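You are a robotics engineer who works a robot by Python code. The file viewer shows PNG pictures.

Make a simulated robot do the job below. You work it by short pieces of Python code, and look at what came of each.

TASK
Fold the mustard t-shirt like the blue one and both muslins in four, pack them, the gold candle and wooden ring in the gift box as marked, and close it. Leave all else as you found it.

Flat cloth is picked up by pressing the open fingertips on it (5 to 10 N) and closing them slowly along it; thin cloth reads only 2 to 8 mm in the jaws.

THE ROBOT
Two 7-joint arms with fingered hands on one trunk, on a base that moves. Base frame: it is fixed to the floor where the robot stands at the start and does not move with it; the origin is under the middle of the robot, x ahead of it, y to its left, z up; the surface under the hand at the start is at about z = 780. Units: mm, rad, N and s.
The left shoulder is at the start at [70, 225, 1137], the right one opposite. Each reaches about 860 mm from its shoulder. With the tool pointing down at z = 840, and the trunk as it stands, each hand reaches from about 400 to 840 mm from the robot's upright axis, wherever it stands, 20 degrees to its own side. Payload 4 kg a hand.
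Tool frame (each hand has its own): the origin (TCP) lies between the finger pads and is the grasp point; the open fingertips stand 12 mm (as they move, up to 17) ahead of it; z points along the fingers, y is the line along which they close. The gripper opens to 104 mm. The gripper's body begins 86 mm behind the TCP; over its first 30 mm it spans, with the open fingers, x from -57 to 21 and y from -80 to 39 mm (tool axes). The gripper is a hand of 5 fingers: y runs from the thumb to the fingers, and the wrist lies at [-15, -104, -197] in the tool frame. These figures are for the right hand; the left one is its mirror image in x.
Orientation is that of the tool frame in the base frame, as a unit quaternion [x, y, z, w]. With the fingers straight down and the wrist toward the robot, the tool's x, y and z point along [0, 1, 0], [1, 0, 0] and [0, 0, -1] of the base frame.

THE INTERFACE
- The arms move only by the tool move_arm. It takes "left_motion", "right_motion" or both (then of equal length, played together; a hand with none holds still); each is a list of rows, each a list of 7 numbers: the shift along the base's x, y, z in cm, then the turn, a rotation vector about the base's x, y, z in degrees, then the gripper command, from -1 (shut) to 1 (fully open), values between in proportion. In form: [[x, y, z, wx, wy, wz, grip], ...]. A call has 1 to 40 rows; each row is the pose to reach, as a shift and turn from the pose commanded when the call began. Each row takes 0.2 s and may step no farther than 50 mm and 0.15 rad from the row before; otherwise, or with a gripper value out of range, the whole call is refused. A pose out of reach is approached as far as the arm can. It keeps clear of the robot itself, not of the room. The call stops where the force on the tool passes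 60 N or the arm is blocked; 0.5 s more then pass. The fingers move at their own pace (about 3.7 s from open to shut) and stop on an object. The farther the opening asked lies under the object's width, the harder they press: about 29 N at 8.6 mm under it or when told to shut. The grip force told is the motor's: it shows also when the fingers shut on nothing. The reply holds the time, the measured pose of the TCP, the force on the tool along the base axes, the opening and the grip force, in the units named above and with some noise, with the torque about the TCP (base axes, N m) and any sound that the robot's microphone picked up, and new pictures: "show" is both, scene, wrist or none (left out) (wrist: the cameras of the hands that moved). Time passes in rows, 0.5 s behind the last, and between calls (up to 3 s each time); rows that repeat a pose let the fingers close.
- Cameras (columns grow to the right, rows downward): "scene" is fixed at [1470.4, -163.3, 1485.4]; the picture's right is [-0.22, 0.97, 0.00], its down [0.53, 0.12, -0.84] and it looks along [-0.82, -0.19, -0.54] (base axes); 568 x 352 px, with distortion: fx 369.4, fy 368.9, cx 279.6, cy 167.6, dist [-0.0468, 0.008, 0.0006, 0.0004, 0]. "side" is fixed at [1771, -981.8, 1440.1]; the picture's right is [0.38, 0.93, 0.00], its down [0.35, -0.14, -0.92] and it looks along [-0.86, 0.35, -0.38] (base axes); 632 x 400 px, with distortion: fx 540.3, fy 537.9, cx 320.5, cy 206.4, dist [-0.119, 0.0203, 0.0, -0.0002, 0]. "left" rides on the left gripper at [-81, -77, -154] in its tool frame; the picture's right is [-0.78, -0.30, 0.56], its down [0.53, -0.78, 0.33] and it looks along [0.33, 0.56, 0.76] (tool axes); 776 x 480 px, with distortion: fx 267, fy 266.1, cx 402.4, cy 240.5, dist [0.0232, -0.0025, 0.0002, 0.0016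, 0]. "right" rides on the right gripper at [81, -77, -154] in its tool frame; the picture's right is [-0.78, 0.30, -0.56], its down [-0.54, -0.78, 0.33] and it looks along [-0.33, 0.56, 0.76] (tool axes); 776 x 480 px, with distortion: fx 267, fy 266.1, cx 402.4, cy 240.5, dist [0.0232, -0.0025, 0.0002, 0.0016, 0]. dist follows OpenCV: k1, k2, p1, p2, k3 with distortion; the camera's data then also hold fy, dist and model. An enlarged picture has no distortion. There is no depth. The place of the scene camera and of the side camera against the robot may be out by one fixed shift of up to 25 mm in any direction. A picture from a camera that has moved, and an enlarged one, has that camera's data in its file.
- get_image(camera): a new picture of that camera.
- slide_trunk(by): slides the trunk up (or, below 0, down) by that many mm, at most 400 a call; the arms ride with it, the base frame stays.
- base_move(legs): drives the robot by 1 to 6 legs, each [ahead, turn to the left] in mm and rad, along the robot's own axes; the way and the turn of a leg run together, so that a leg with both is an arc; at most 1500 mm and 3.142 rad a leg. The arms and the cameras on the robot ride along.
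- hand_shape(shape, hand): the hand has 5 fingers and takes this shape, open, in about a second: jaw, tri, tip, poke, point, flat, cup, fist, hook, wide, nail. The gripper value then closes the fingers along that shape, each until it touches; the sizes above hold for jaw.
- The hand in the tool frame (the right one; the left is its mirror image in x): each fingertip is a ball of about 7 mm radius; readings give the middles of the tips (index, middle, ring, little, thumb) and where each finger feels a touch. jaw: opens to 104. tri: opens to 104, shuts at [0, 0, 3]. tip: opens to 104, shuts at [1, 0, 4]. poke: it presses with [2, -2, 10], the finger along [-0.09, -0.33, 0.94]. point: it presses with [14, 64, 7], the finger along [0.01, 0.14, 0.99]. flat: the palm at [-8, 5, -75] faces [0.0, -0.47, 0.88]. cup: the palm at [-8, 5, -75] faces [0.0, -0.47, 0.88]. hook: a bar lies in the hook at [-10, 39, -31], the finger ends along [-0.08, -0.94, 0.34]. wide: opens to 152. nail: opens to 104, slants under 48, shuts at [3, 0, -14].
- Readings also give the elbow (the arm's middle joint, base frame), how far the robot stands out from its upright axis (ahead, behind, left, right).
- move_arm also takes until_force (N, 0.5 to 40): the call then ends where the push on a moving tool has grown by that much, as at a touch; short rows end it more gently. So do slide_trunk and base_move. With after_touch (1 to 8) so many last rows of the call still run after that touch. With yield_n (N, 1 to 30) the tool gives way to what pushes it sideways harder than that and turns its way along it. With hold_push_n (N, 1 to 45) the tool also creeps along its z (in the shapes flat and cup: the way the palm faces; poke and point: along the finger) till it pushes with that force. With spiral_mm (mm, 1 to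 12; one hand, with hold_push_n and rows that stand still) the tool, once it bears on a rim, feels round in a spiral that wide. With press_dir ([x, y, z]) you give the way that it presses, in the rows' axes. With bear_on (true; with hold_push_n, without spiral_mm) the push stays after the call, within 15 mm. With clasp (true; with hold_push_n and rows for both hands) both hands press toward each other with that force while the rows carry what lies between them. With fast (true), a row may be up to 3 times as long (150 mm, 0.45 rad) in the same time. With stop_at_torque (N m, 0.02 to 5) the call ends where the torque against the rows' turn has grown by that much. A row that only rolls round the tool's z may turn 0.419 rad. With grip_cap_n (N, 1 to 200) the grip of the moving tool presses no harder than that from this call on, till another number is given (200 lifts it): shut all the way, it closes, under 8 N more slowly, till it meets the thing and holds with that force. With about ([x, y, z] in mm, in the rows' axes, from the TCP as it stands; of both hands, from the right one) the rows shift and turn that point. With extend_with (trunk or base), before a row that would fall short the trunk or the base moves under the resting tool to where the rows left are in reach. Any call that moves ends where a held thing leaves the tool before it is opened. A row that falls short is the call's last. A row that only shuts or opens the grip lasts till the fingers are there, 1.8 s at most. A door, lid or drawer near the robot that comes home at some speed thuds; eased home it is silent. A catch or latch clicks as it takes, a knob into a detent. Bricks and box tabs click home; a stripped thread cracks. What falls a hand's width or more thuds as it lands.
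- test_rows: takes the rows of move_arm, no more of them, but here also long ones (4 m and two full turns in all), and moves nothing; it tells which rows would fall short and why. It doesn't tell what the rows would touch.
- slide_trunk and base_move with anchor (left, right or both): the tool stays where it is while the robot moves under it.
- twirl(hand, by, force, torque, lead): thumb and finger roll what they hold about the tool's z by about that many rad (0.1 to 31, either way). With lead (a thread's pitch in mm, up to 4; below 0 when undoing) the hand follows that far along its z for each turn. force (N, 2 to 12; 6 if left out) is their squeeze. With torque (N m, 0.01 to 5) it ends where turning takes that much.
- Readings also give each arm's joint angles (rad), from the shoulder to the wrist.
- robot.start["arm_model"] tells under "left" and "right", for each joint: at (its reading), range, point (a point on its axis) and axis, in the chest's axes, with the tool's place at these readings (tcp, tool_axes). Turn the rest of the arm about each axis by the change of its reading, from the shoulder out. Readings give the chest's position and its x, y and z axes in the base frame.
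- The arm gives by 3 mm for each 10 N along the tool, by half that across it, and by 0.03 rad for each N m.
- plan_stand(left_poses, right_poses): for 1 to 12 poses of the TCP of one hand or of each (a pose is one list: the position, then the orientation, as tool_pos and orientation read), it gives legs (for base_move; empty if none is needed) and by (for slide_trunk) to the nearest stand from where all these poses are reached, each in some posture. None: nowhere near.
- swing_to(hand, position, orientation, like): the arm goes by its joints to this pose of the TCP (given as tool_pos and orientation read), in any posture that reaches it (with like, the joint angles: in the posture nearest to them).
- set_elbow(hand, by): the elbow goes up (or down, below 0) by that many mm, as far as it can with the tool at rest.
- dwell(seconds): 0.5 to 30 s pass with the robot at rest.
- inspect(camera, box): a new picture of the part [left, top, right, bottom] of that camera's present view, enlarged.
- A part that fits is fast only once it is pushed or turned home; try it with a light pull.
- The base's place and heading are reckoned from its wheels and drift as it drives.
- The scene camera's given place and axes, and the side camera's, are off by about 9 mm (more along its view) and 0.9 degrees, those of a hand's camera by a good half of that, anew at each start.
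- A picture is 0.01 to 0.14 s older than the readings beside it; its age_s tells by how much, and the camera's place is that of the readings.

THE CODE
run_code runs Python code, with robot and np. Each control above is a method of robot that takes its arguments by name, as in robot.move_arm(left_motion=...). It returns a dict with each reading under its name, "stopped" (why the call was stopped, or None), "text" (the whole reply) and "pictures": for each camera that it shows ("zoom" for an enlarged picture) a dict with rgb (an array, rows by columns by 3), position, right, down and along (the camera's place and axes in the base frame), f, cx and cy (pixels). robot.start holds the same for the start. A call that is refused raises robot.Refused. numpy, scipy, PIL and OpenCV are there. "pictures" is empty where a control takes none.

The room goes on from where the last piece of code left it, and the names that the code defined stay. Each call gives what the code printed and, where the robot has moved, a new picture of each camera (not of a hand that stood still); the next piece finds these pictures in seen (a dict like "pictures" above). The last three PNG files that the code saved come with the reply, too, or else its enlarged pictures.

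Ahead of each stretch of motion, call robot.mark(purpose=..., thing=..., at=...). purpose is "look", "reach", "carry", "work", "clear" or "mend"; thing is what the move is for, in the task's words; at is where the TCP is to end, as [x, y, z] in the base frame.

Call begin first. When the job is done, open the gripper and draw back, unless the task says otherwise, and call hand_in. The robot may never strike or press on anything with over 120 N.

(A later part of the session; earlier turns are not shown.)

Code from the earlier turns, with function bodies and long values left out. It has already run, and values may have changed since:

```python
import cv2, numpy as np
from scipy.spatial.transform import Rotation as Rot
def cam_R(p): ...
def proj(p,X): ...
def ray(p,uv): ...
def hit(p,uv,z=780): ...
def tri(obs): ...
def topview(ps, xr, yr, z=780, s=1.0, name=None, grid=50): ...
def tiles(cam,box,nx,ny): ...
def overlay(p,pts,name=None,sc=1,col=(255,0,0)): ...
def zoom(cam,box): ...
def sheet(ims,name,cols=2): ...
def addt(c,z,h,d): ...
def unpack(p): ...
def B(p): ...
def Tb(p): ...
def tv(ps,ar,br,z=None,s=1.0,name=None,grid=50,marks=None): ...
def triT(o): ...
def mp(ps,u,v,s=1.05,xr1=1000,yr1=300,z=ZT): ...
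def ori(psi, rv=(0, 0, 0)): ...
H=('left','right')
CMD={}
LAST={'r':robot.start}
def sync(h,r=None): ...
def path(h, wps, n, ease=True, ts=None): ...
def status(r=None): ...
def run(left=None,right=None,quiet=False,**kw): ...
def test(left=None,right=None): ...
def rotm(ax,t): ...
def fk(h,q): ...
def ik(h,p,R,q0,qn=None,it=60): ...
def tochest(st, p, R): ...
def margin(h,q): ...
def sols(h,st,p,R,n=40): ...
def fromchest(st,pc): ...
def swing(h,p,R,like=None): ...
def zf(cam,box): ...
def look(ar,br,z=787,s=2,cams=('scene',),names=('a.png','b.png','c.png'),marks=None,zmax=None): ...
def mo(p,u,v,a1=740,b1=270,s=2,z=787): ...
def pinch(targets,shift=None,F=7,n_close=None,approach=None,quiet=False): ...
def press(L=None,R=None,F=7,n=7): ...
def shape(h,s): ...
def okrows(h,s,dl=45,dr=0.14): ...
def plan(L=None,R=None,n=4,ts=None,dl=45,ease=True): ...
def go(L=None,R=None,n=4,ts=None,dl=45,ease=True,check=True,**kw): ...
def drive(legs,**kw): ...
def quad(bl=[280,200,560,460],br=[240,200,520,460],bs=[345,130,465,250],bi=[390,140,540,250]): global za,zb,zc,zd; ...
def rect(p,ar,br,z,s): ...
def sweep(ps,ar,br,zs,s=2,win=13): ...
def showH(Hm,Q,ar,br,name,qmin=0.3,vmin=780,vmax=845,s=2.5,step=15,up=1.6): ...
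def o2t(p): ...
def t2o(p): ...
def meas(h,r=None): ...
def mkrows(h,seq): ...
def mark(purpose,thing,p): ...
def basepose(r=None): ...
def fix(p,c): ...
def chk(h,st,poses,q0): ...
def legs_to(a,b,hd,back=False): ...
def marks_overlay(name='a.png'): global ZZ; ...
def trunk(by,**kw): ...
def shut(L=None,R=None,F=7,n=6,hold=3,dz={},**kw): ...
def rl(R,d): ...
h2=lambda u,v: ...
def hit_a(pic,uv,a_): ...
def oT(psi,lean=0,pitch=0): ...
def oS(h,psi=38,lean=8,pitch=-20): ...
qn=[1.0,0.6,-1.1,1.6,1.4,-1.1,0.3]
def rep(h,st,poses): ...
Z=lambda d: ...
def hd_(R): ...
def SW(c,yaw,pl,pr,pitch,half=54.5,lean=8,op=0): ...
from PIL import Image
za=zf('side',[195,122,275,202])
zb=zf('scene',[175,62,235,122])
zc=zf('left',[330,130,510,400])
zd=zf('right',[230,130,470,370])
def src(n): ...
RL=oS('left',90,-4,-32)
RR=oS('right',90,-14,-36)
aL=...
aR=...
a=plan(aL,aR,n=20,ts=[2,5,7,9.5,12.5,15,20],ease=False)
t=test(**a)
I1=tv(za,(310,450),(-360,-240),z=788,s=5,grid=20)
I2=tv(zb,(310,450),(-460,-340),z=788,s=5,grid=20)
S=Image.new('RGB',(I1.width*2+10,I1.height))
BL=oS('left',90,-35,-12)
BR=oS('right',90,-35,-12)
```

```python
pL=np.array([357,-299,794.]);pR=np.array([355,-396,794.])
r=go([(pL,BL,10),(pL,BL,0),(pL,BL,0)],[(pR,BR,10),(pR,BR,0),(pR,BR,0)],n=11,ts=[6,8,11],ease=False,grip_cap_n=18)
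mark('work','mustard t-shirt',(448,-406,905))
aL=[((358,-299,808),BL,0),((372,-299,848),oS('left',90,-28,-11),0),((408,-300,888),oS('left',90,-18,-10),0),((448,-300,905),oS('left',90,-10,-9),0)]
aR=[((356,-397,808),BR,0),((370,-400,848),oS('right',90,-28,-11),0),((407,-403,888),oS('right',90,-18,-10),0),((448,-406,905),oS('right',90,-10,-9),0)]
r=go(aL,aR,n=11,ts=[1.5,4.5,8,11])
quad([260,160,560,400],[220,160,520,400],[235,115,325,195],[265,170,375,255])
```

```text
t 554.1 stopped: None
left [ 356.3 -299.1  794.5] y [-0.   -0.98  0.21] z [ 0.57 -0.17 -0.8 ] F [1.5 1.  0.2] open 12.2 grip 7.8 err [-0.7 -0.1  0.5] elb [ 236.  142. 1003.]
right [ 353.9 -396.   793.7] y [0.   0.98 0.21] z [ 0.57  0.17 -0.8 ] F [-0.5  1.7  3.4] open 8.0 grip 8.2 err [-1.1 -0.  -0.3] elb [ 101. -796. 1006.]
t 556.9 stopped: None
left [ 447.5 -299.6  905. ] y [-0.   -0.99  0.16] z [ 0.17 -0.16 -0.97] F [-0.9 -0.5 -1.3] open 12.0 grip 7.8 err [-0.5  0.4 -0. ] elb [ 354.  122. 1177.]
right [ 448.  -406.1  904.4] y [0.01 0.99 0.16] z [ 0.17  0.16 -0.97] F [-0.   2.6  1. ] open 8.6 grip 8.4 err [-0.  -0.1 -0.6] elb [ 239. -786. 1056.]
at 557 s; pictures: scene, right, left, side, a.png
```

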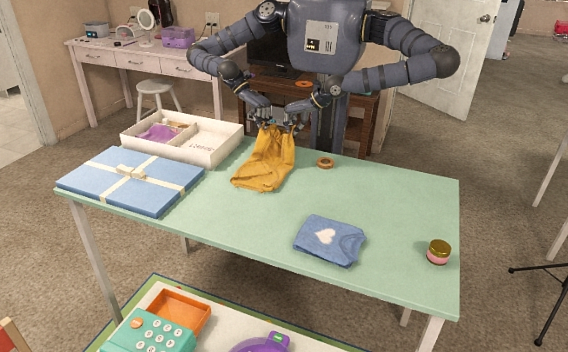

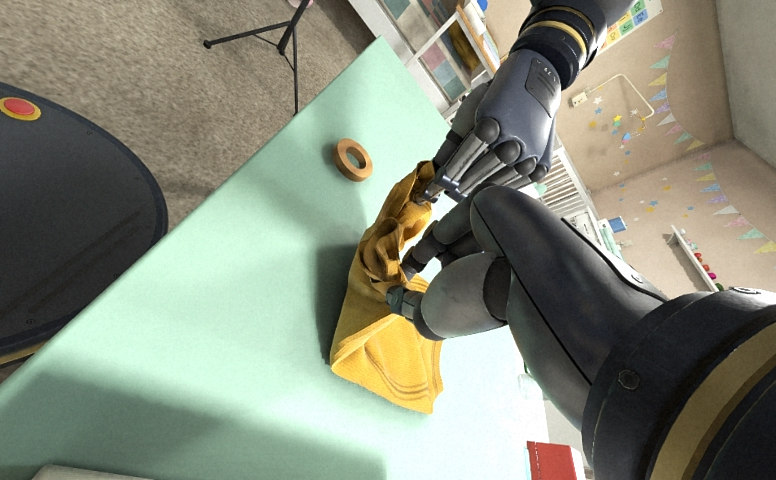

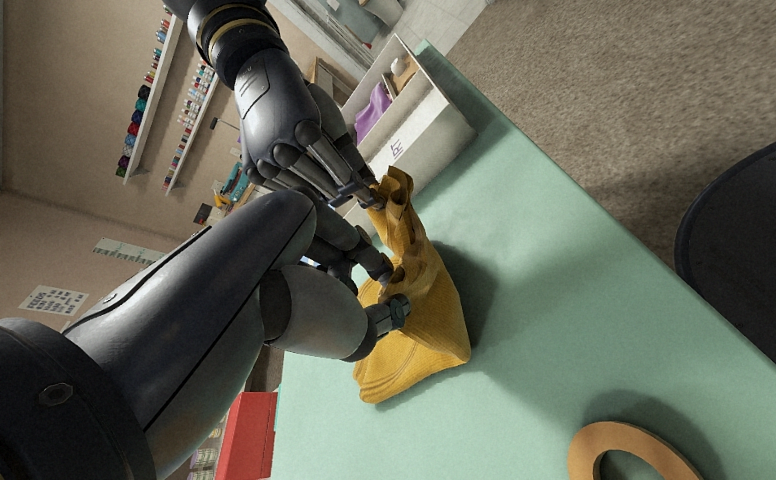

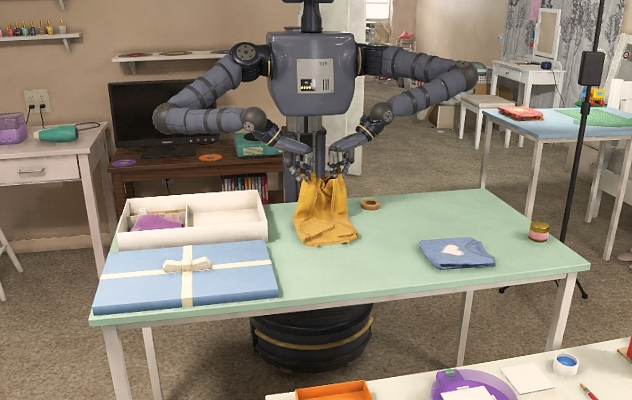

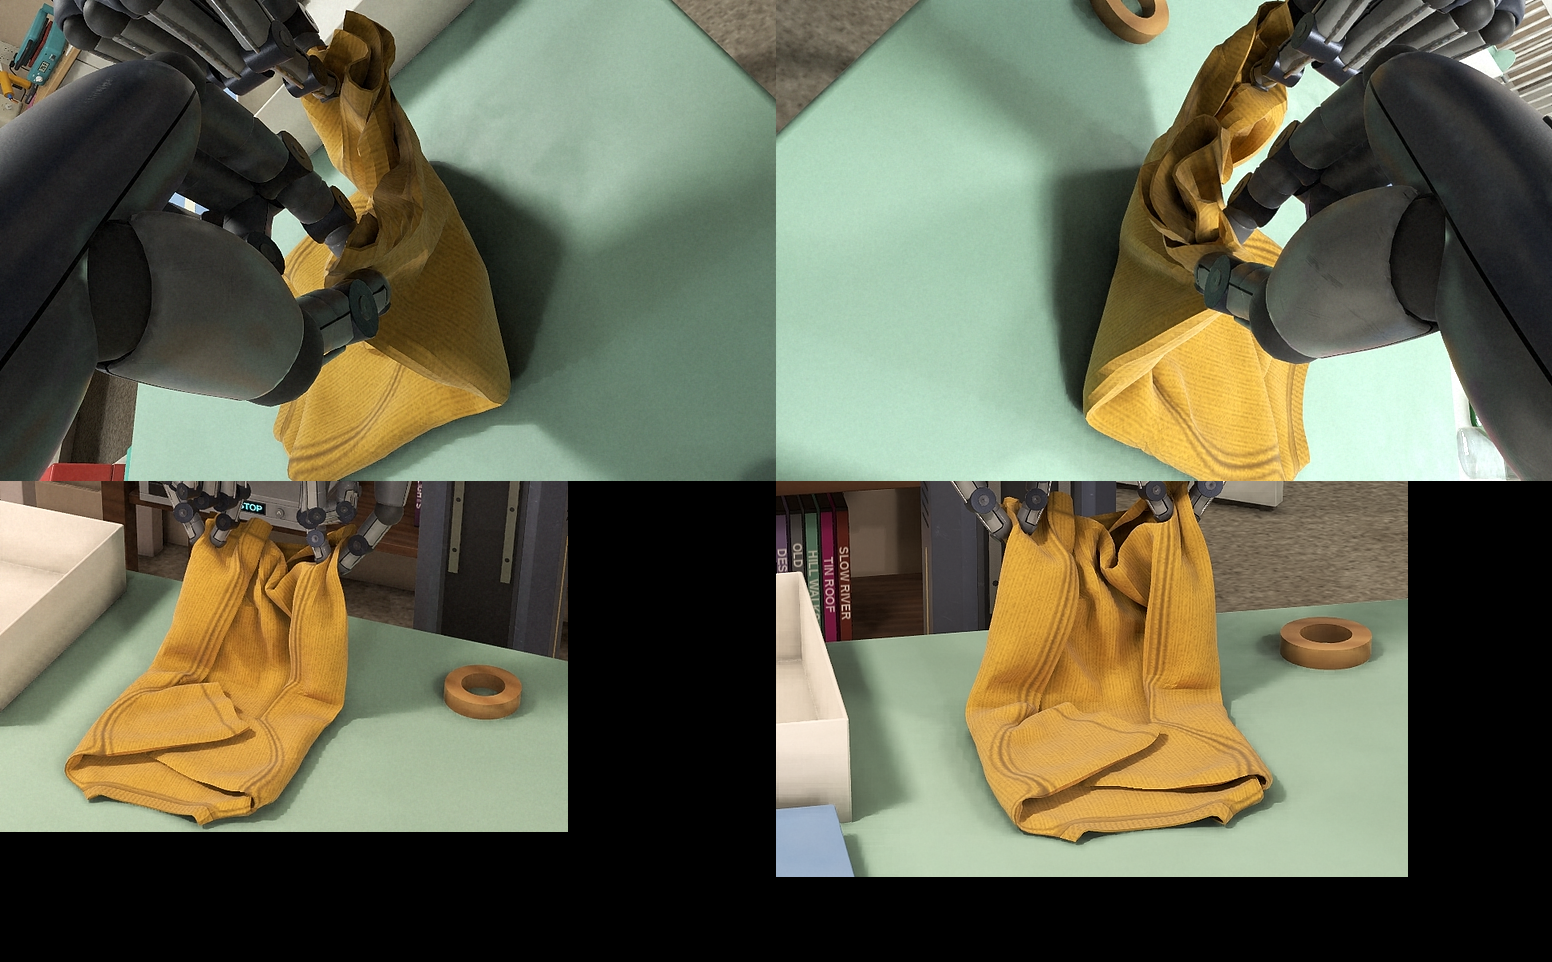

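```python
mark('work','mustard t-shirt',(622,-411,822))
r=drive([[80,0]])
for h in H: CMD[h][2]=0
aL=[((570,-302,890),oS('left',90,8,-8),0),((606,-303,858),oS('left',90,20,-7),0),((623,-303,826),oS('left',90,30,-6),0)]
aR=[((570,-409,890),oS('right',90,8,-8),0),((606,-411,858),oS('right',90,20,-7),0),((623,-411,826),oS('right',90,30,-6),0)]
r=go(aL,aR,n=11)
quad([260,160,560,400],[220,160,520,400],[220,140,310,210],[275,190,375,260])
```

```text
t 558.5 stopped: None
left [ 532.  -301.1  904.1] y [-0.   -0.99  0.16] z [ 0.17 -0.16 -0.97] F [ 0.6  0.2 -0.5] open 12.0 grip 8.5 err [0. 0. 0.] elb [ 436.  120. 1177.]
right [ 531.9 -407.9  903. ] y [-0.    0.99  0.16] z [ 0.17  0.15 -0.97] F [-0.9  2.3  0.1] open 8.6 grip 7.9 err [0. 0. 0.] elb [ 322. -787. 1056.]
base [ 1.0260e+02 -3.0750e+02 -7.0000e-01  1.2005e+03]
t 561.2 stopped: None
left [ 620.8 -302.7  827.3] y [ 0.   -0.99  0.1 ] z [-0.49 -0.09 -0.87] F [ 0.3 -0.7 -1.9] open 7.2 grip 8.5 err [-2.2  0.3  1.3] elb [ 481.  -30. 1086.]
right [ 620.4 -411.5  826.7] y [-0.    0.99  0.1 ] z [-0.5   0.09 -0.86] F [0.6 0.2 1. ] open 5.8 grip 7.9 err [-2.6 -0.5  0.7] elb [ 443. -629. 1041.]
at 561 s; pictures: scene, right, left, side, a.png
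```

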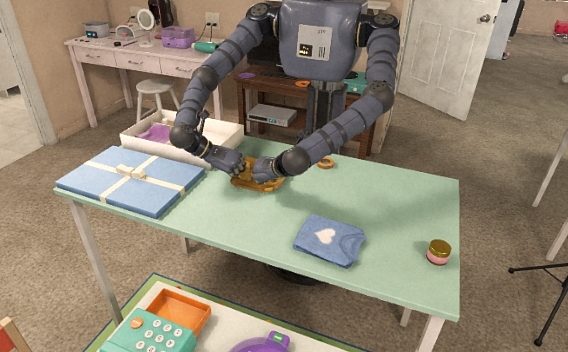

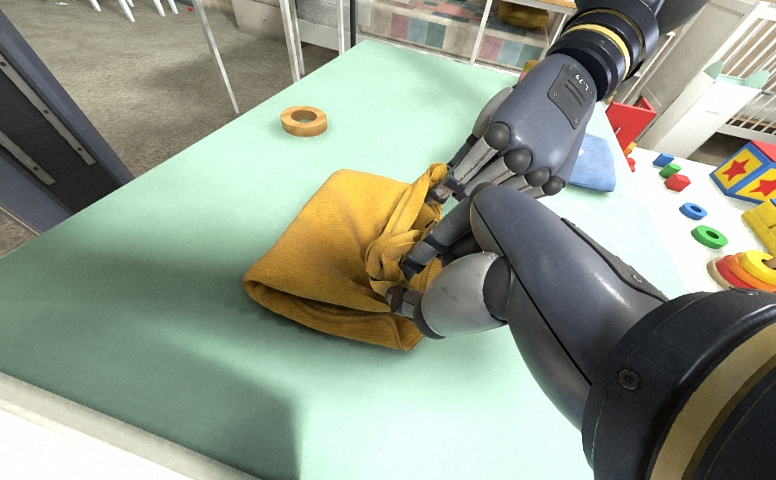

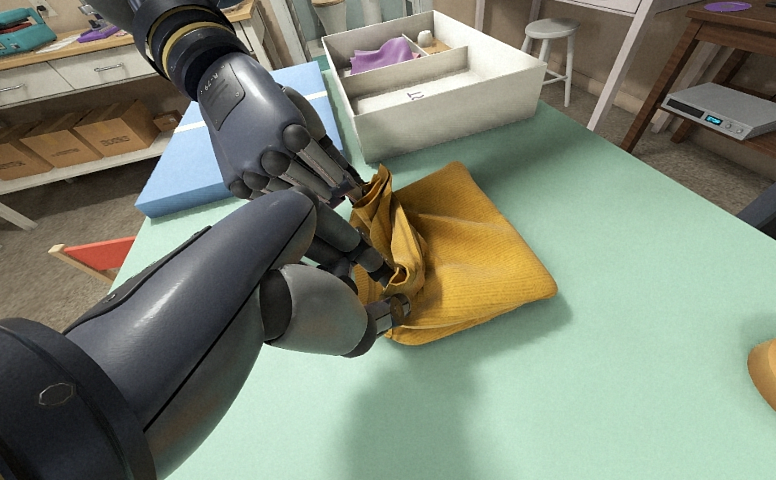

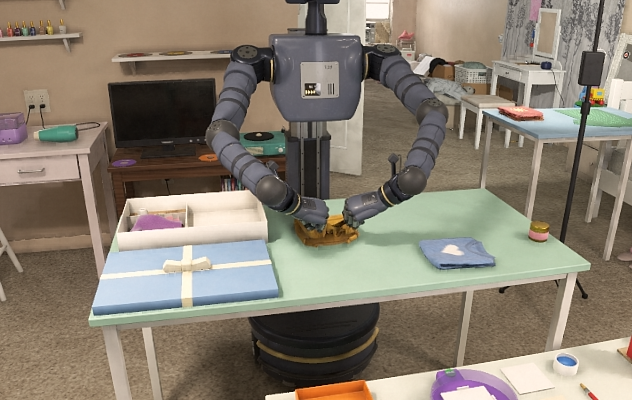

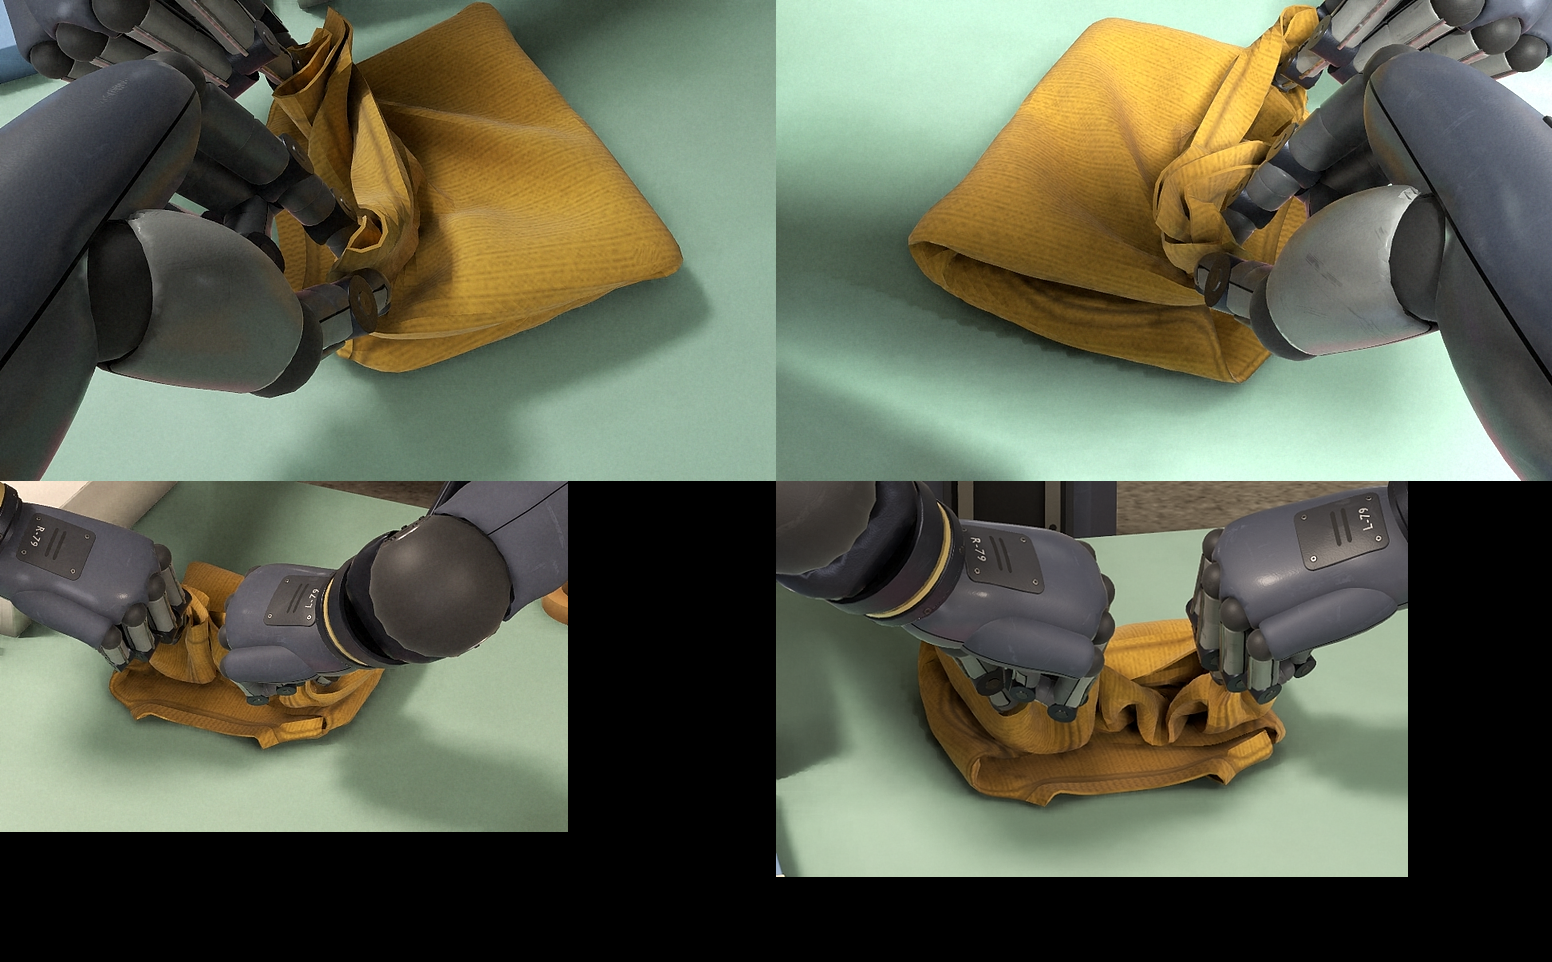

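```python
print('spine R',triT([(za,(478,3)),(zb,(910-776,240))]))
print('spine L',triT([(za,(680,262)),(zb,(1103-776,18))]))
print('neck R',triT([(zc,(135,718-481)),(zd,(1043-776,806-481))]),'neck L',triT([(zc,(263,748-481)),(zd,(1227-776,784-481))]))
print('hem top R',triT([(za,(330,8)),(zb,(1163-776,262))]))
print(np.round(Tb(hit(zb,(1243-776,382),785))),np.round(Tb(hit(za,(400,372),787))))
```

```text
spine R (array([ 515.1, -440.9,  813.2]), [array([ 2.2, -2. ]), array([4.1, 2.3])])
spine L (array([ 508.4, -278.4,  800.3]), [array([ 0.2, -0.1]), array([0.1, 0.1])])
neck R (array([ 656. , -405.6,  784.8]), [array([0.1, 0.6]), array([-0.4, -0.8])]) neck L (array([ 655. , -315.7,  786.6]), [array([0. , 0.4]), array([-0.2, -0.4])])
hem top R (array([ 599.9, -430.6,  841.1]), [array([-7.2,  3.3]), array([-11.1,  -4.9])])
[[ 641. -438.  785.]] [[ 617. -279.  787.]]
at 561 s; pictures: none, as the robot has not moved
```

```python
mark('clear','mustard t-shirt',(612,-425,872))
for h in H: sync(h);CMD[h][2]=0
aL=[((626,-302,826),oS('left',90,36,-6),8),((636,-297,826),oS('left',90,36,-6),26),((644,-292,836),oS('left',90,30,-6),34),((632,-288,866),oS('left',90,16,-8),40),((612,-288,874),oS('left',90,6,-10),44)]
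aR=[((626,-412,826),oS('right',90,36,-6),8),((636,-417,826),oS('right',90,36,-6),26),((644,-422,836),oS('right',90,30,-6),34),((632,-426,866),oS('right',90,16,-8),40),((612,-426,874),oS('right',90,6,-10),44)]
a=plan(aL,aR,n=14,ts=[2,5.5,8,11.5,14]);t=test(**a)
if 'every row is in reach' in t['text']:
    r=run(**a)
    quad([260,160,560,400],[220,160,520,400],[220,140,310,210],[275,190,375,260])
```

```text
every row is in reach
left fingertips at the last pose, as now bent (base frame): [[552.0, -393.0, 872.0], [572.0, -376.0, 929.0], [589.0, -376.0, 934.0], [602.0, -377.0, 938.0], [556.0, -379.0, 870.0]]
right fingertips at the last pose, as now bent (base frame): [[533.0, -513.0, 873.0], [545.0, -536.0, 931.0], [561.0, -542.0, 935.0], [574.0, -545.0, 940.0], [531.0, -529.0, 871.0]]
t 564.5 stopped: None
left [ 611.2 -288.5  874.3] y [-0.   -0.98  0.18] z [-0.11 -0.18 -0.98] F [ 0.2 -0.2 -0.8] open 42.7 grip 0.1 err [-0.8 -0.5  0.3] elb [ 454.   79. 1125.]
right [ 612.4 -425.8  875. ] y [-0.    0.98  0.18] z [-0.1   0.17 -0.98] F [2.3 2.1 1.9] open 41.3 grip 0.0 err [0.4 0.2 1. ] elb [ 385. -728. 1044.]
at 565 s; pictures: scene, right, left, side, a.png
```

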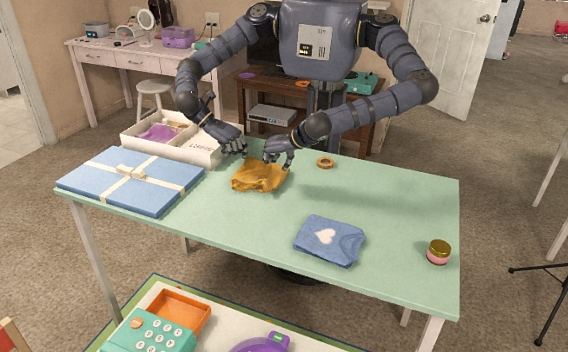

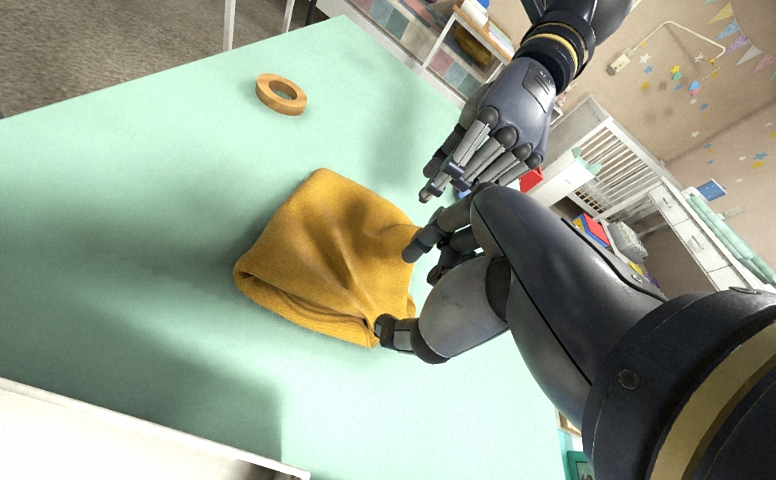

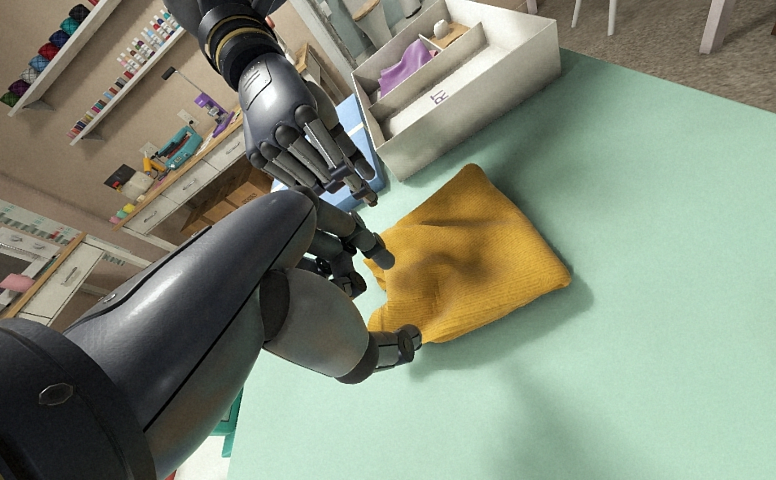

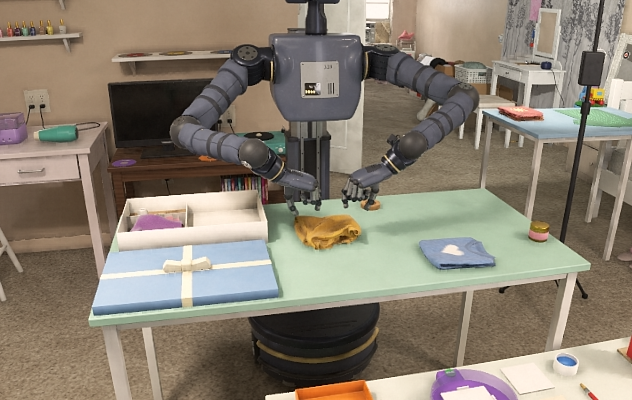

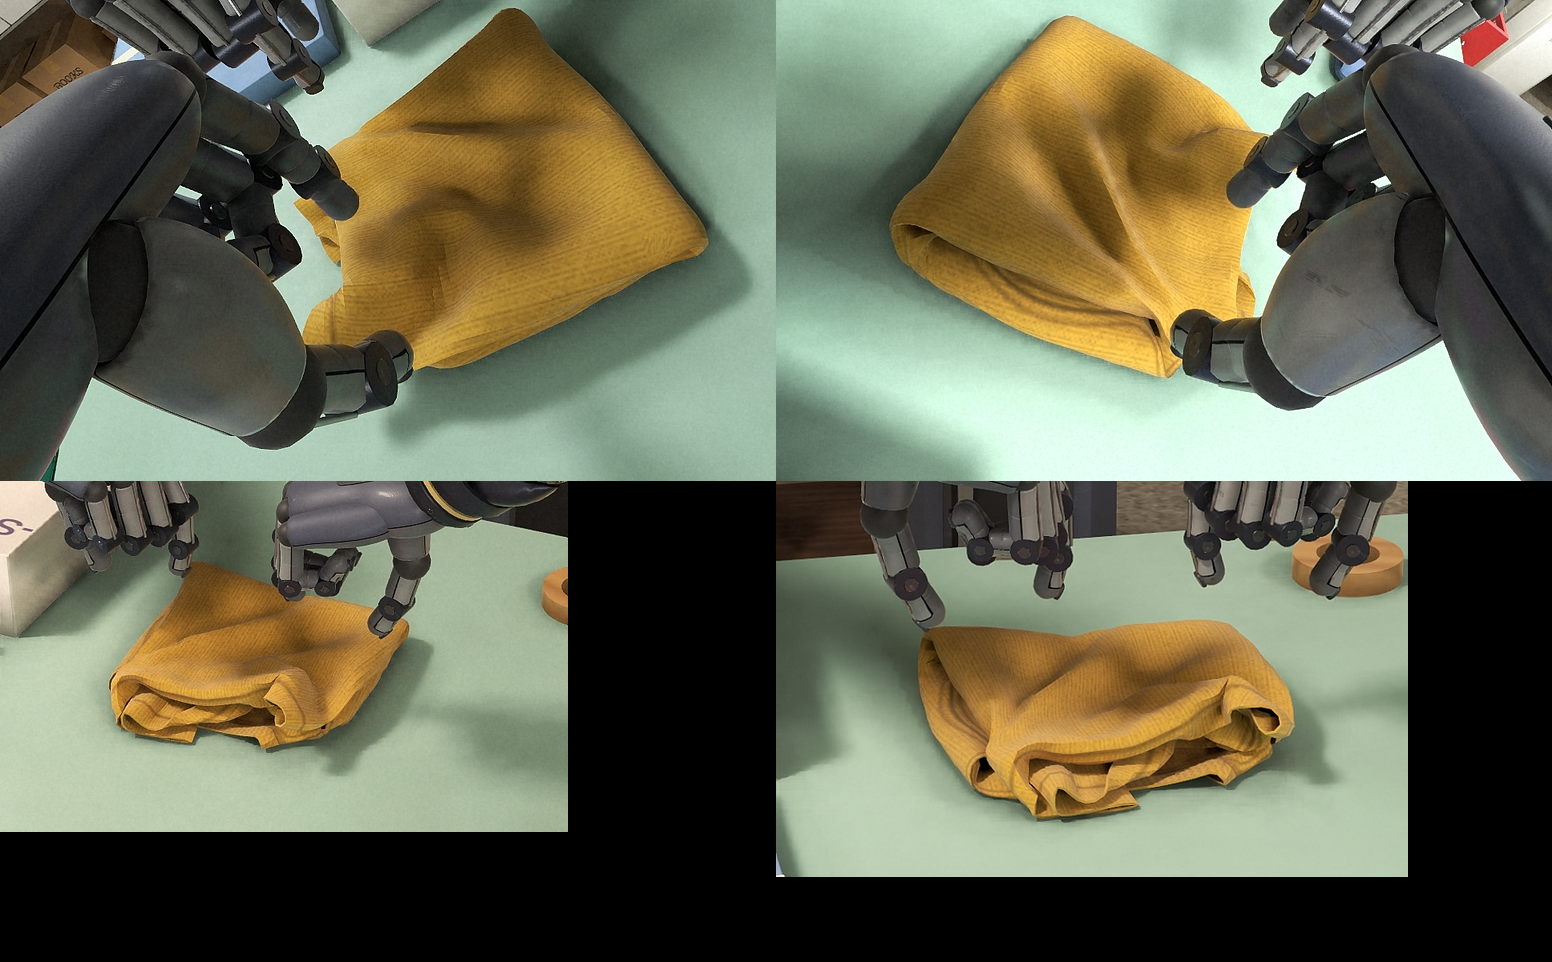

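```python
I1=tv(za,(480,700),(-470,-240),z=790,s=3.2,grid=20);I2=tv(zb,(480,700),(-470,-240),z=790,s=3.2,grid=20)
S=Image.new('RGB',(I1.width*2+10,I1.height));S.paste(I1,(0,0));S.paste(I2,(I1.width+10,0));S.save('b.png')
z1=zf('scene',[228,160,292,200]);z2=zf('side',[290,208,366,256]);z3=zf('left',[360,270,500,370]);z4=zf('right',[290,270,430,370])
sheet([Image.fromarray(z['rgb']) for z in(z1,z2,z3,z4)],'a.png')
print('hem L peak',triT([(zc,(282,668-481)),(zd,(1230-776,677-481))]))
print('hem R top',triT([(zc,(125,676-481)),(zd,(1005-776,760-481))]))
print('hem R low',triT([(zc,(122,731-481)),(zd,(1037-776,820-481))]))
print('hem tab',triT([(zc,(194,741-481)),(zd,(1138-776,808-481))]))
print('hem L',triT([(zc,(310,733-481)),(zd,(1285-776,738-481))]))
```

```text
hem L peak (array([ 635.4, -310.7,  834.7]), [array([0.3, 2.5]), array([-1.4, -3. ])])
hem R top (array([ 639.4, -420.5,  802.7]), [array([0.1, 1. ]), array([-0.6, -1.3])])
hem R low (array([ 665.9, -410. ,  781.5]), [array([-0.2, -1.4]), array([0.8, 1.7])])
hem tab (array([ 660.9, -361. ,  782.1]), [array([0.2, 1.4]), array([-0.8, -1.8])])
hem L (array([ 650.1, -285.8,  804.7]), [array([-0.1, -1.1]), array([0.6, 1.3])])
at 565 s; pictures: b.png, a.png
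```

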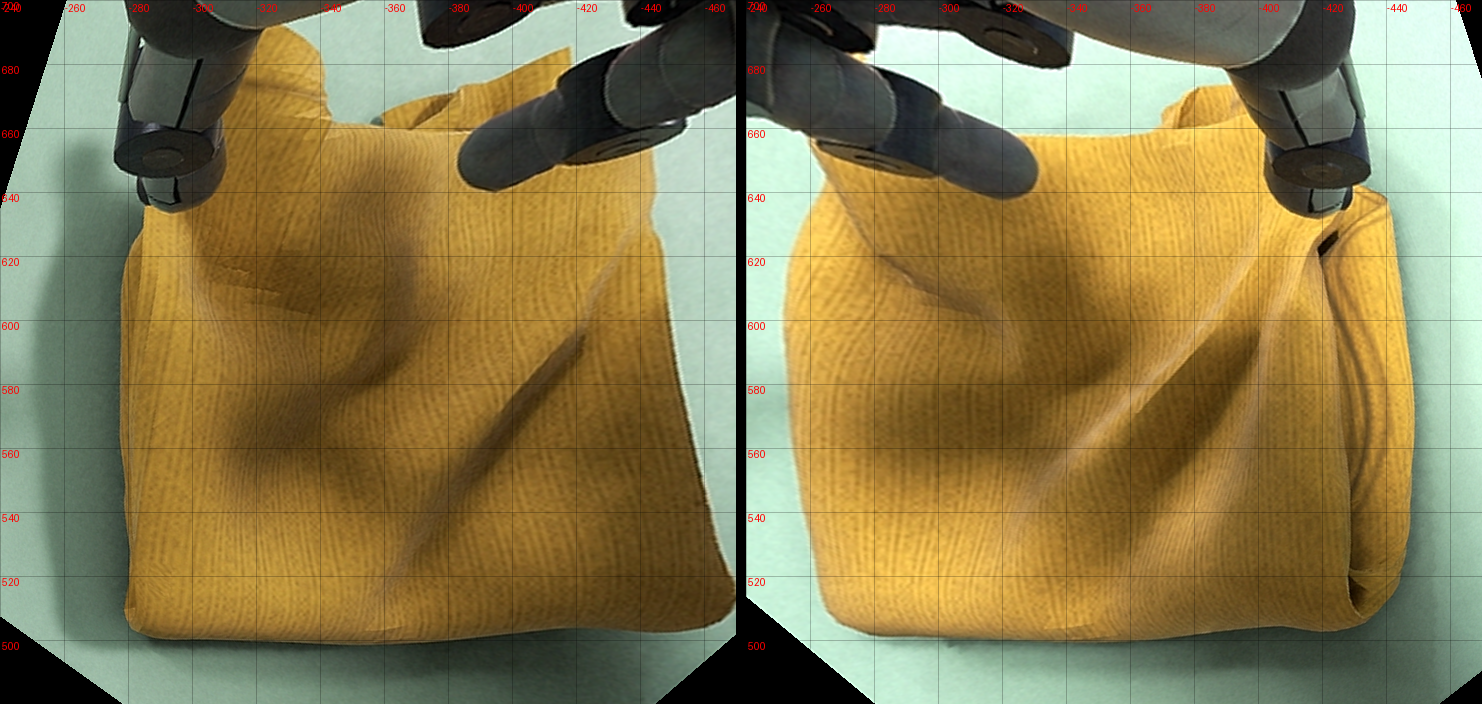

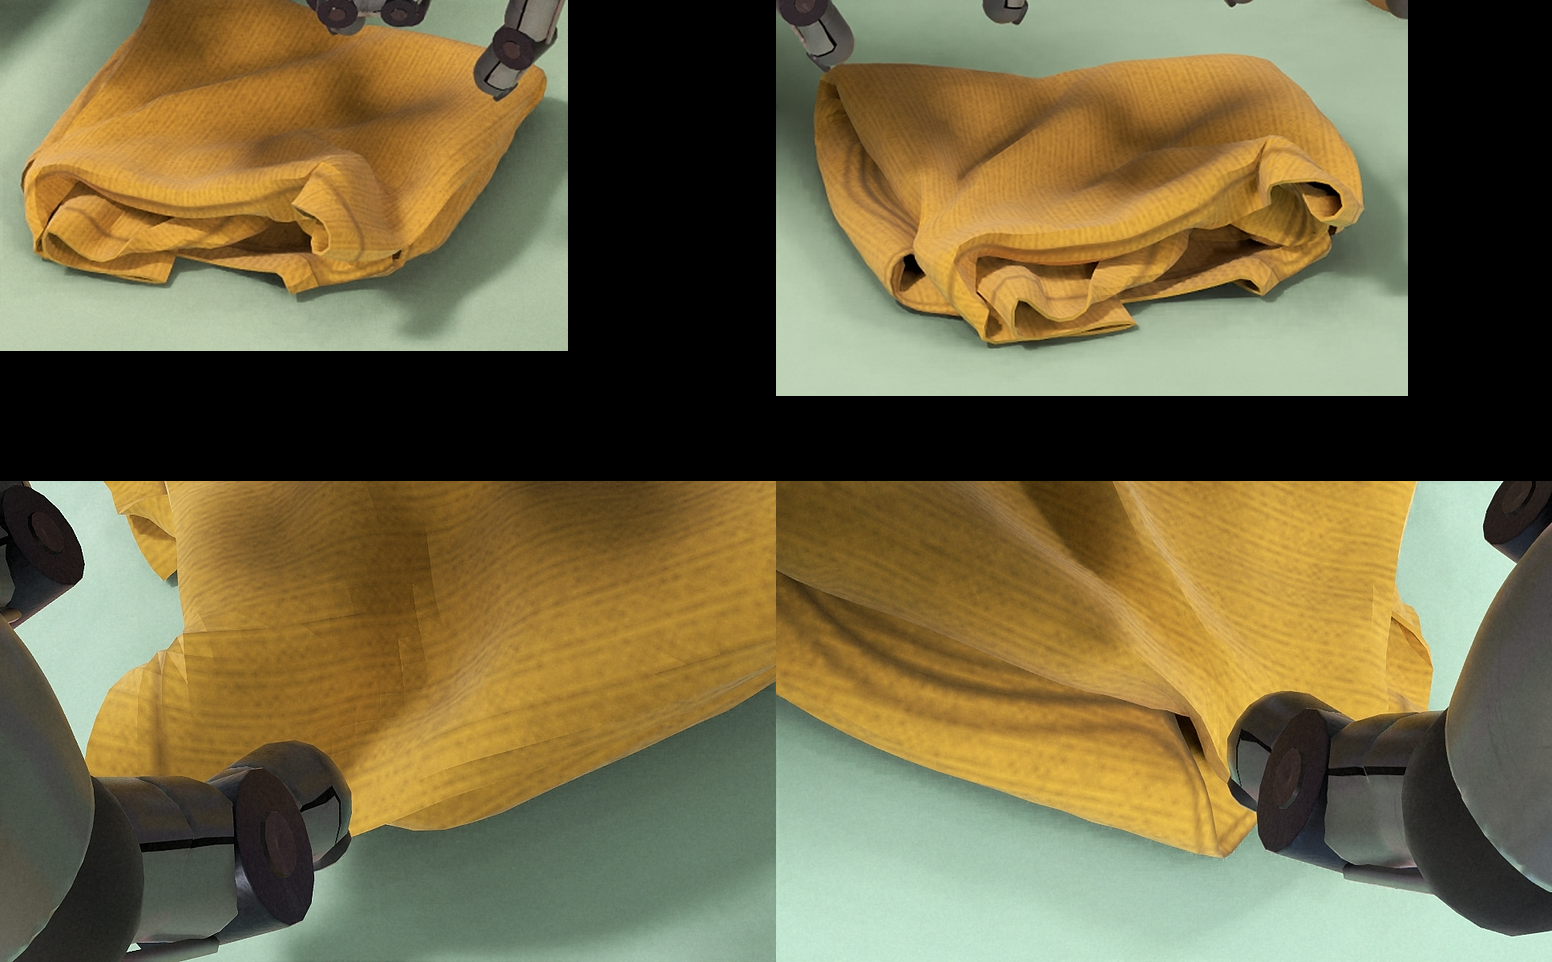

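```python
st=basepose();print(st)
qL=np.array(LAST['r']['left_joint angles']);qR=np.array(LAST['r']['right_joint angles']);print(qL,qR)
def PW(c,yaw,ln,pt=-12,half=54.5,op=0,pl=90,pr=90):
    return SW(c,yaw,pl,pr,pt,half=half,lean=ln,op=op)
for hd in (-12,-20,-28):
  for cz in (1200,):
    s2=(st[0],st[1],hd,cz);print(hd,cz)
    seq=[PW((570,-560,985),-5,-60),PW((565,-635,975),-3,-62),PW((548,-635,893),-3,-62),PW((490,-635,860),-3,-62),PW((440,-635,838),-3,-62),PW((400,-635,865),-3,-62)]
    rep('left',s2,[w[0][:2] for w in seq],qL);rep('right',s2,[w[1][:2] for w in seq],qR)
```

```text
[ 1.02403356e+02 -3.07427524e+02 -7.13240312e-01  1.20050000e+03]
[ 1.309  0.578 -1.649  1.47   2.135 -0.82  -1.   ] [ 0.908  0.679 -1.007  1.468  1.812 -1.236 -1.045]
-12 1200
Traceback (most recent call last):
  File "code217", line 9, in <module>
    rep('left',s2,[w[0][:2] for w in seq],qL);rep('right',s2,[w[1][:2] for w in seq],qR)
    ~~~^^^^^^^^^^^^^^^^^^^^^^^^^^^^^^^^^^^^^^
TypeError: rep() takes 3 positional arguments but 4 were given
at 565 s; pictures: none, as the robot has not moved
```

```python
def rep2(h,st,poses,q):
    q=np.array(q);o=[]
    for p,R in poses:
        pc,Rc=tochest(st,p,R);q,e,Ps=ik(h,pc,Rc,q,qn=0.5*q+0.5*np.array(qn))
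        el=Rot.from_euler('z',st[2],degrees=True).apply(Ps[3])+[st[0],st[1],st[3]]
        o.append(f"e{e:.0f} m{margin(h,q).min():.2f}(j{margin(h,q).argmin()+1}) {np.round(el).astype(int).tolist()}")
    print(' ',h,o);return q
for hd in (-12,-20,-28):
  for cz in (1200,):
    s2=(st[0],st[1],hd,cz);print(hd,cz)
    seq=[PW((590,-420,930),-2,-30),PW((570,-560,975),-5,-60),PW((565,-635,975),-3,-62),PW((548,-635,893),-3,-62),PW((490,-635,860),-3,-62),PW((440,-635,838),-3,-62),PW((400,-635,865),-3,-62)]
    rep2('left',s2,[w[0][:2] for w in seq],qL);rep2('right',s2,[w[1][:2] for w in seq],qR)
```

```text
-12 1200
  left ['e0 m0.36(j4) [449, 79, 1048]', 'e0 m0.45(j4) [471, -68, 991]', 'e0 m0.49(j2) [484, -150, 1011]', 'e0 m0.49(j2) [465, -147, 985]', 'e0 m0.43(j2) [449, -161, 971]', 'e0 m0.36(j2) [435, -181, 964]', 'e0 m0.29(j2) [435, -206, 974]']
  right ['e0 m0.58(j4) [256, -801, 1042]', 'e0 m0.41(j4) [100, -828, 1036]', 'e0 m0.59(j4) [93, -776, 968]', 'e0 m0.70(j4) [76, -722, 927]', 'e0 m0.62(j7) [32, -678, 914]', 'e0 m0.51(j7) [0, -641, 910]', 'e0 m0.51(j4) [-19, -615, 911]']
-20 1200
  left ['e0 m0.25(j4) [468, 84, 1065]', 'e0 m0.34(j4) [498, -73, 992]', 'e0 m0.57(j4) [512, -159, 1009]', 'e0 m0.62(j2) [494, -155, 986]', 'e0 m0.55(j2) [478, -175, 971]', 'e0 m0.46(j2) [463, -199, 964]', 'e0 m0.37(j2) [461, -229, 975]']
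  right ['e0 m0.71(j4) [244, -781, 1029]', 'e0 m0.50(j4) [99, -823, 1026]', 'e0 m0.68(j4) [87, -795, 986]', 'e0 m0.73(j7) [68, -748, 942]', 'e0 m0.62(j7) [19, -710, 924]', 'e0 m0.53(j7) [-17, -672, 916]', 'e0 m0.54(j4) [-41, -646, 915]']
-28 1200
  left ['e0 m0.15(j4) [491, 86, 1105]', 'e0 m0.24(j4) [527, -80, 1001]', 'e0 m0.46(j4) [539, -170, 1010]', 'e0 m0.59(j4) [522, -167, 988]', 'e0 m0.61(j4) [504, -191, 972]', 'e0 m0.49(j6) [488, -219, 964]', 'e0 m0.32(j6) [484, -254, 974]']
  right ['e0 m0.81(j2) [231, -759, 1024]', 'e0 m0.62(j4) [97, -801, 1003]', 'e0 m0.79(j4) [88, -786, 983]', 'e0 m0.72(j7) [68, -748, 945]', 'e0 m0.62(j7) [14, -724, 930]', 'e0 m0.53(j7) [-27, -695, 922]', 'e0 m0.60(j7) [-58, -676, 923]']
at 565 s; pictures: none, as the robot has not moved
```

```python
s2=st
rep2('left',s2,[w[0][:2] for w in seq],qL);rep2('right',s2,[w[1][:2] for w in seq],qR)
BL=oS('left',90,10,-16);BR=oS('right',90,10,-16)
mark('reach','mustard t-shirt',(608,-417,803))
r=go([((604,-293,840),BL,56),((603,-299,802),BL,56)],[((609,-422,840),BR,62),((608,-418,803),BR,62)],n=8)
quad([280,180,520,380],[260,180,500,380],[220,140,310,210],[275,190,375,260])
```

```text
left ['e0 m0.53(j4) [422, 72, 1045]', 'e0 m0.53(j2) [432, -64, 993]', 'e0 m0.29(j2) [442, -142, 1015]', 'e0 m0.30(j2) [420, -139, 985]', 'e0 m0.28(j2) [403, -147, 969]', 'e0 m0.23(j2) [391, -160, 962]', 'e0 m0.18(j2) [394, -178, 971]']
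  right ['e0 m0.43(j4) [275, -826, 1090]', 'e0 m0.31(j4) [160, -863, 1216]', 'e0 m0.50(j4) [142, -861, 1237]', 'e0 m0.62(j4) [167, -864, 1201]', 'e0 m0.60(j4) [160, -864, 1206]', 'e0 m0.60(j4) [158, -863, 1206]', 'e0 m0.50(j4) [133, -859, 1239]']
t 566.7 stopped: None
left [ 602.4 -298.8  802.4] y [-0.   -0.96  0.27] z [-0.18 -0.27 -0.95] F [0.6 0.4 0.2] open 54.9 grip 0.0 err [-0.6  0.2  0.4] elb [ 444.   57. 1066.]
right [ 608.2 -417.4  803.5] y [0.   0.96 0.28] z [-0.17  0.27 -0.95] F [-0.1  2.5  2.8] open 63.8 grip 0.0 err [0.2 0.6 0.5] elb [ 379. -700. 1009.]
at 567 s; pictures: scene, right, left, side, a.png
```

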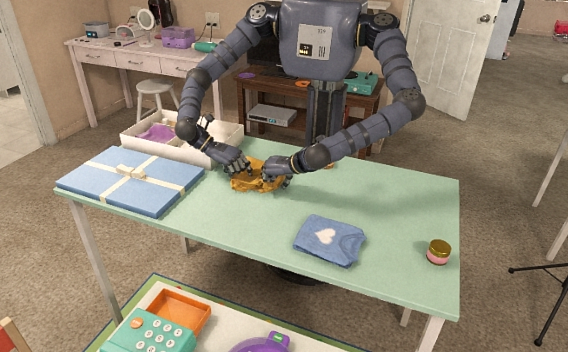

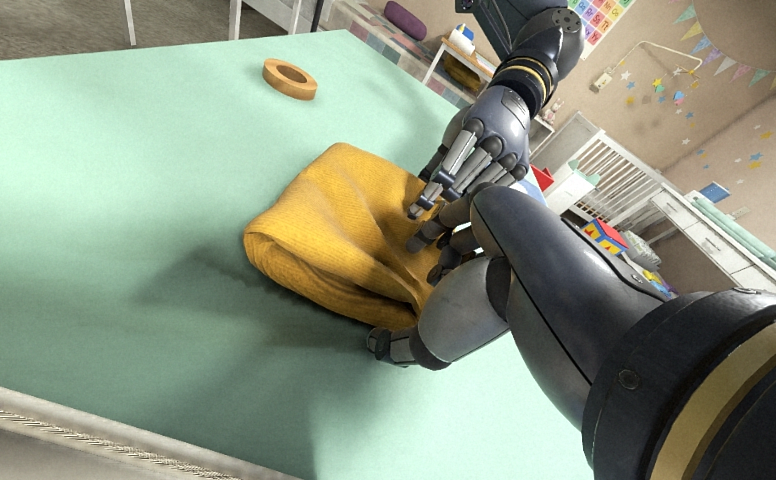

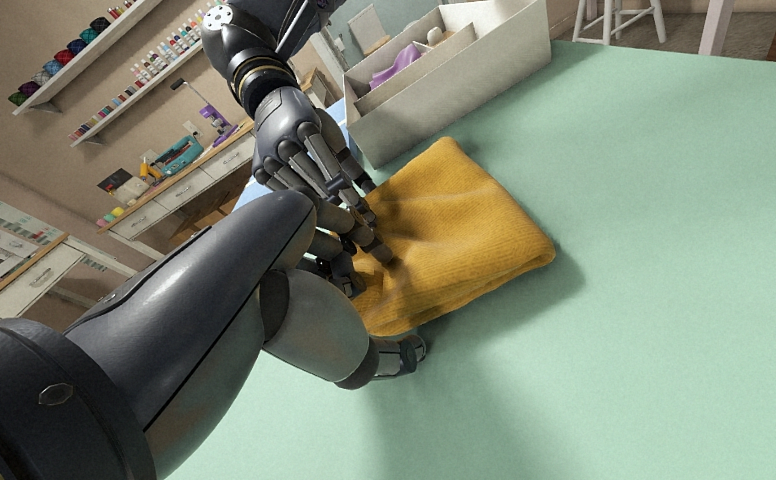

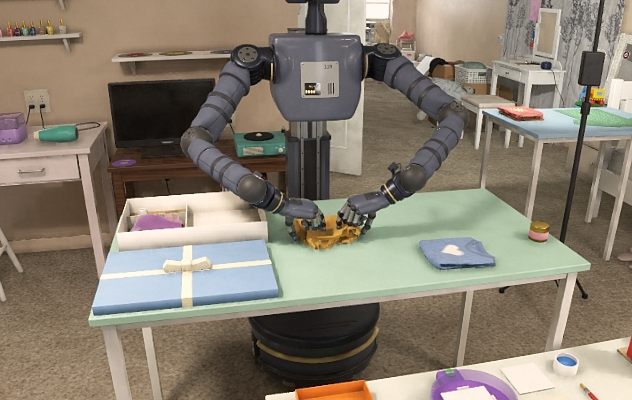

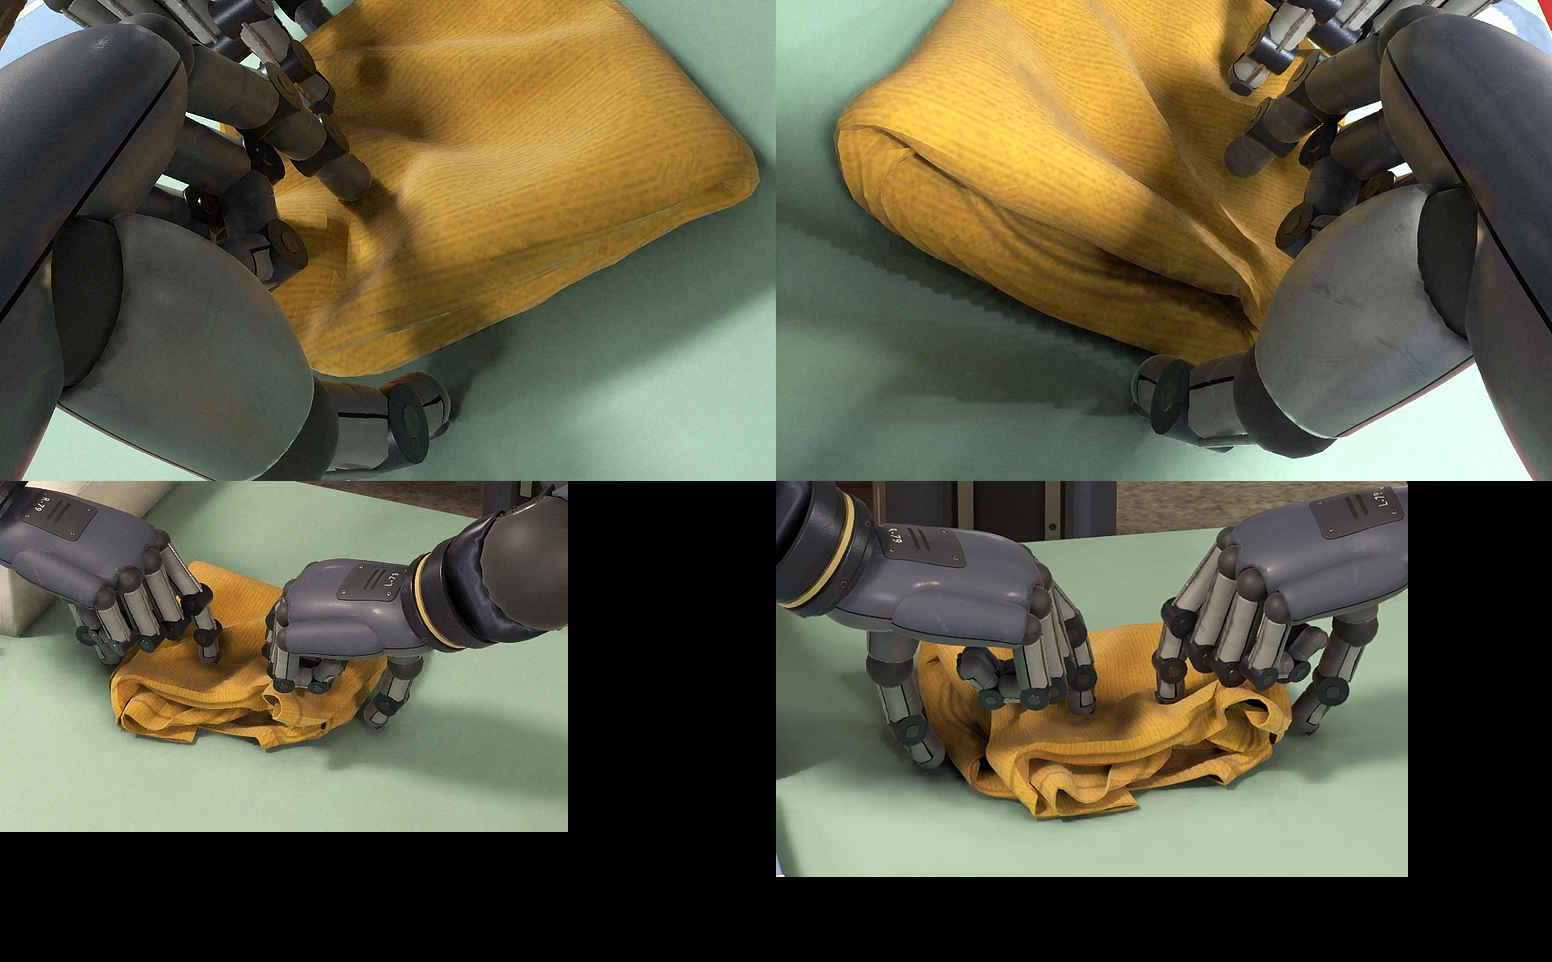

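```python
pL=np.array([603,-302,796.]);pR=np.array([608,-411,796.])
r=go([(pL,BL,10),(pL,BL,0),(pL,BL,0)],[(pR,BR,10),(pR,BR,0),(pR,BR,0)],n=15,ts=[10,12,15],ease=False,grip_cap_n=20)
quad([280,180,520,380],[260,180,500,380],[220,140,310,210],[275,190,375,260])
```

```text
t 571.0 stopped: None
left [ 602.2 -302.1  796.8] y [-0.   -0.96  0.28] z [-0.18 -0.28 -0.95] F [-0.3  0.2  2.1] open 8.6 grip 19.8 err [-0.8 -0.1  0.8] elb [ 442.   54. 1061.]
right [ 607.9 -410.9  796.6] y [0.   0.96 0.28] z [-0.17  0.27 -0.95] F [-0.2  3.3  2.4] open 13.1 grip 9.6 err [-0.1  0.1  0.6] elb [ 380. -695. 1005.]
at 571 s; pictures: scene, right, left, side, a.png
```

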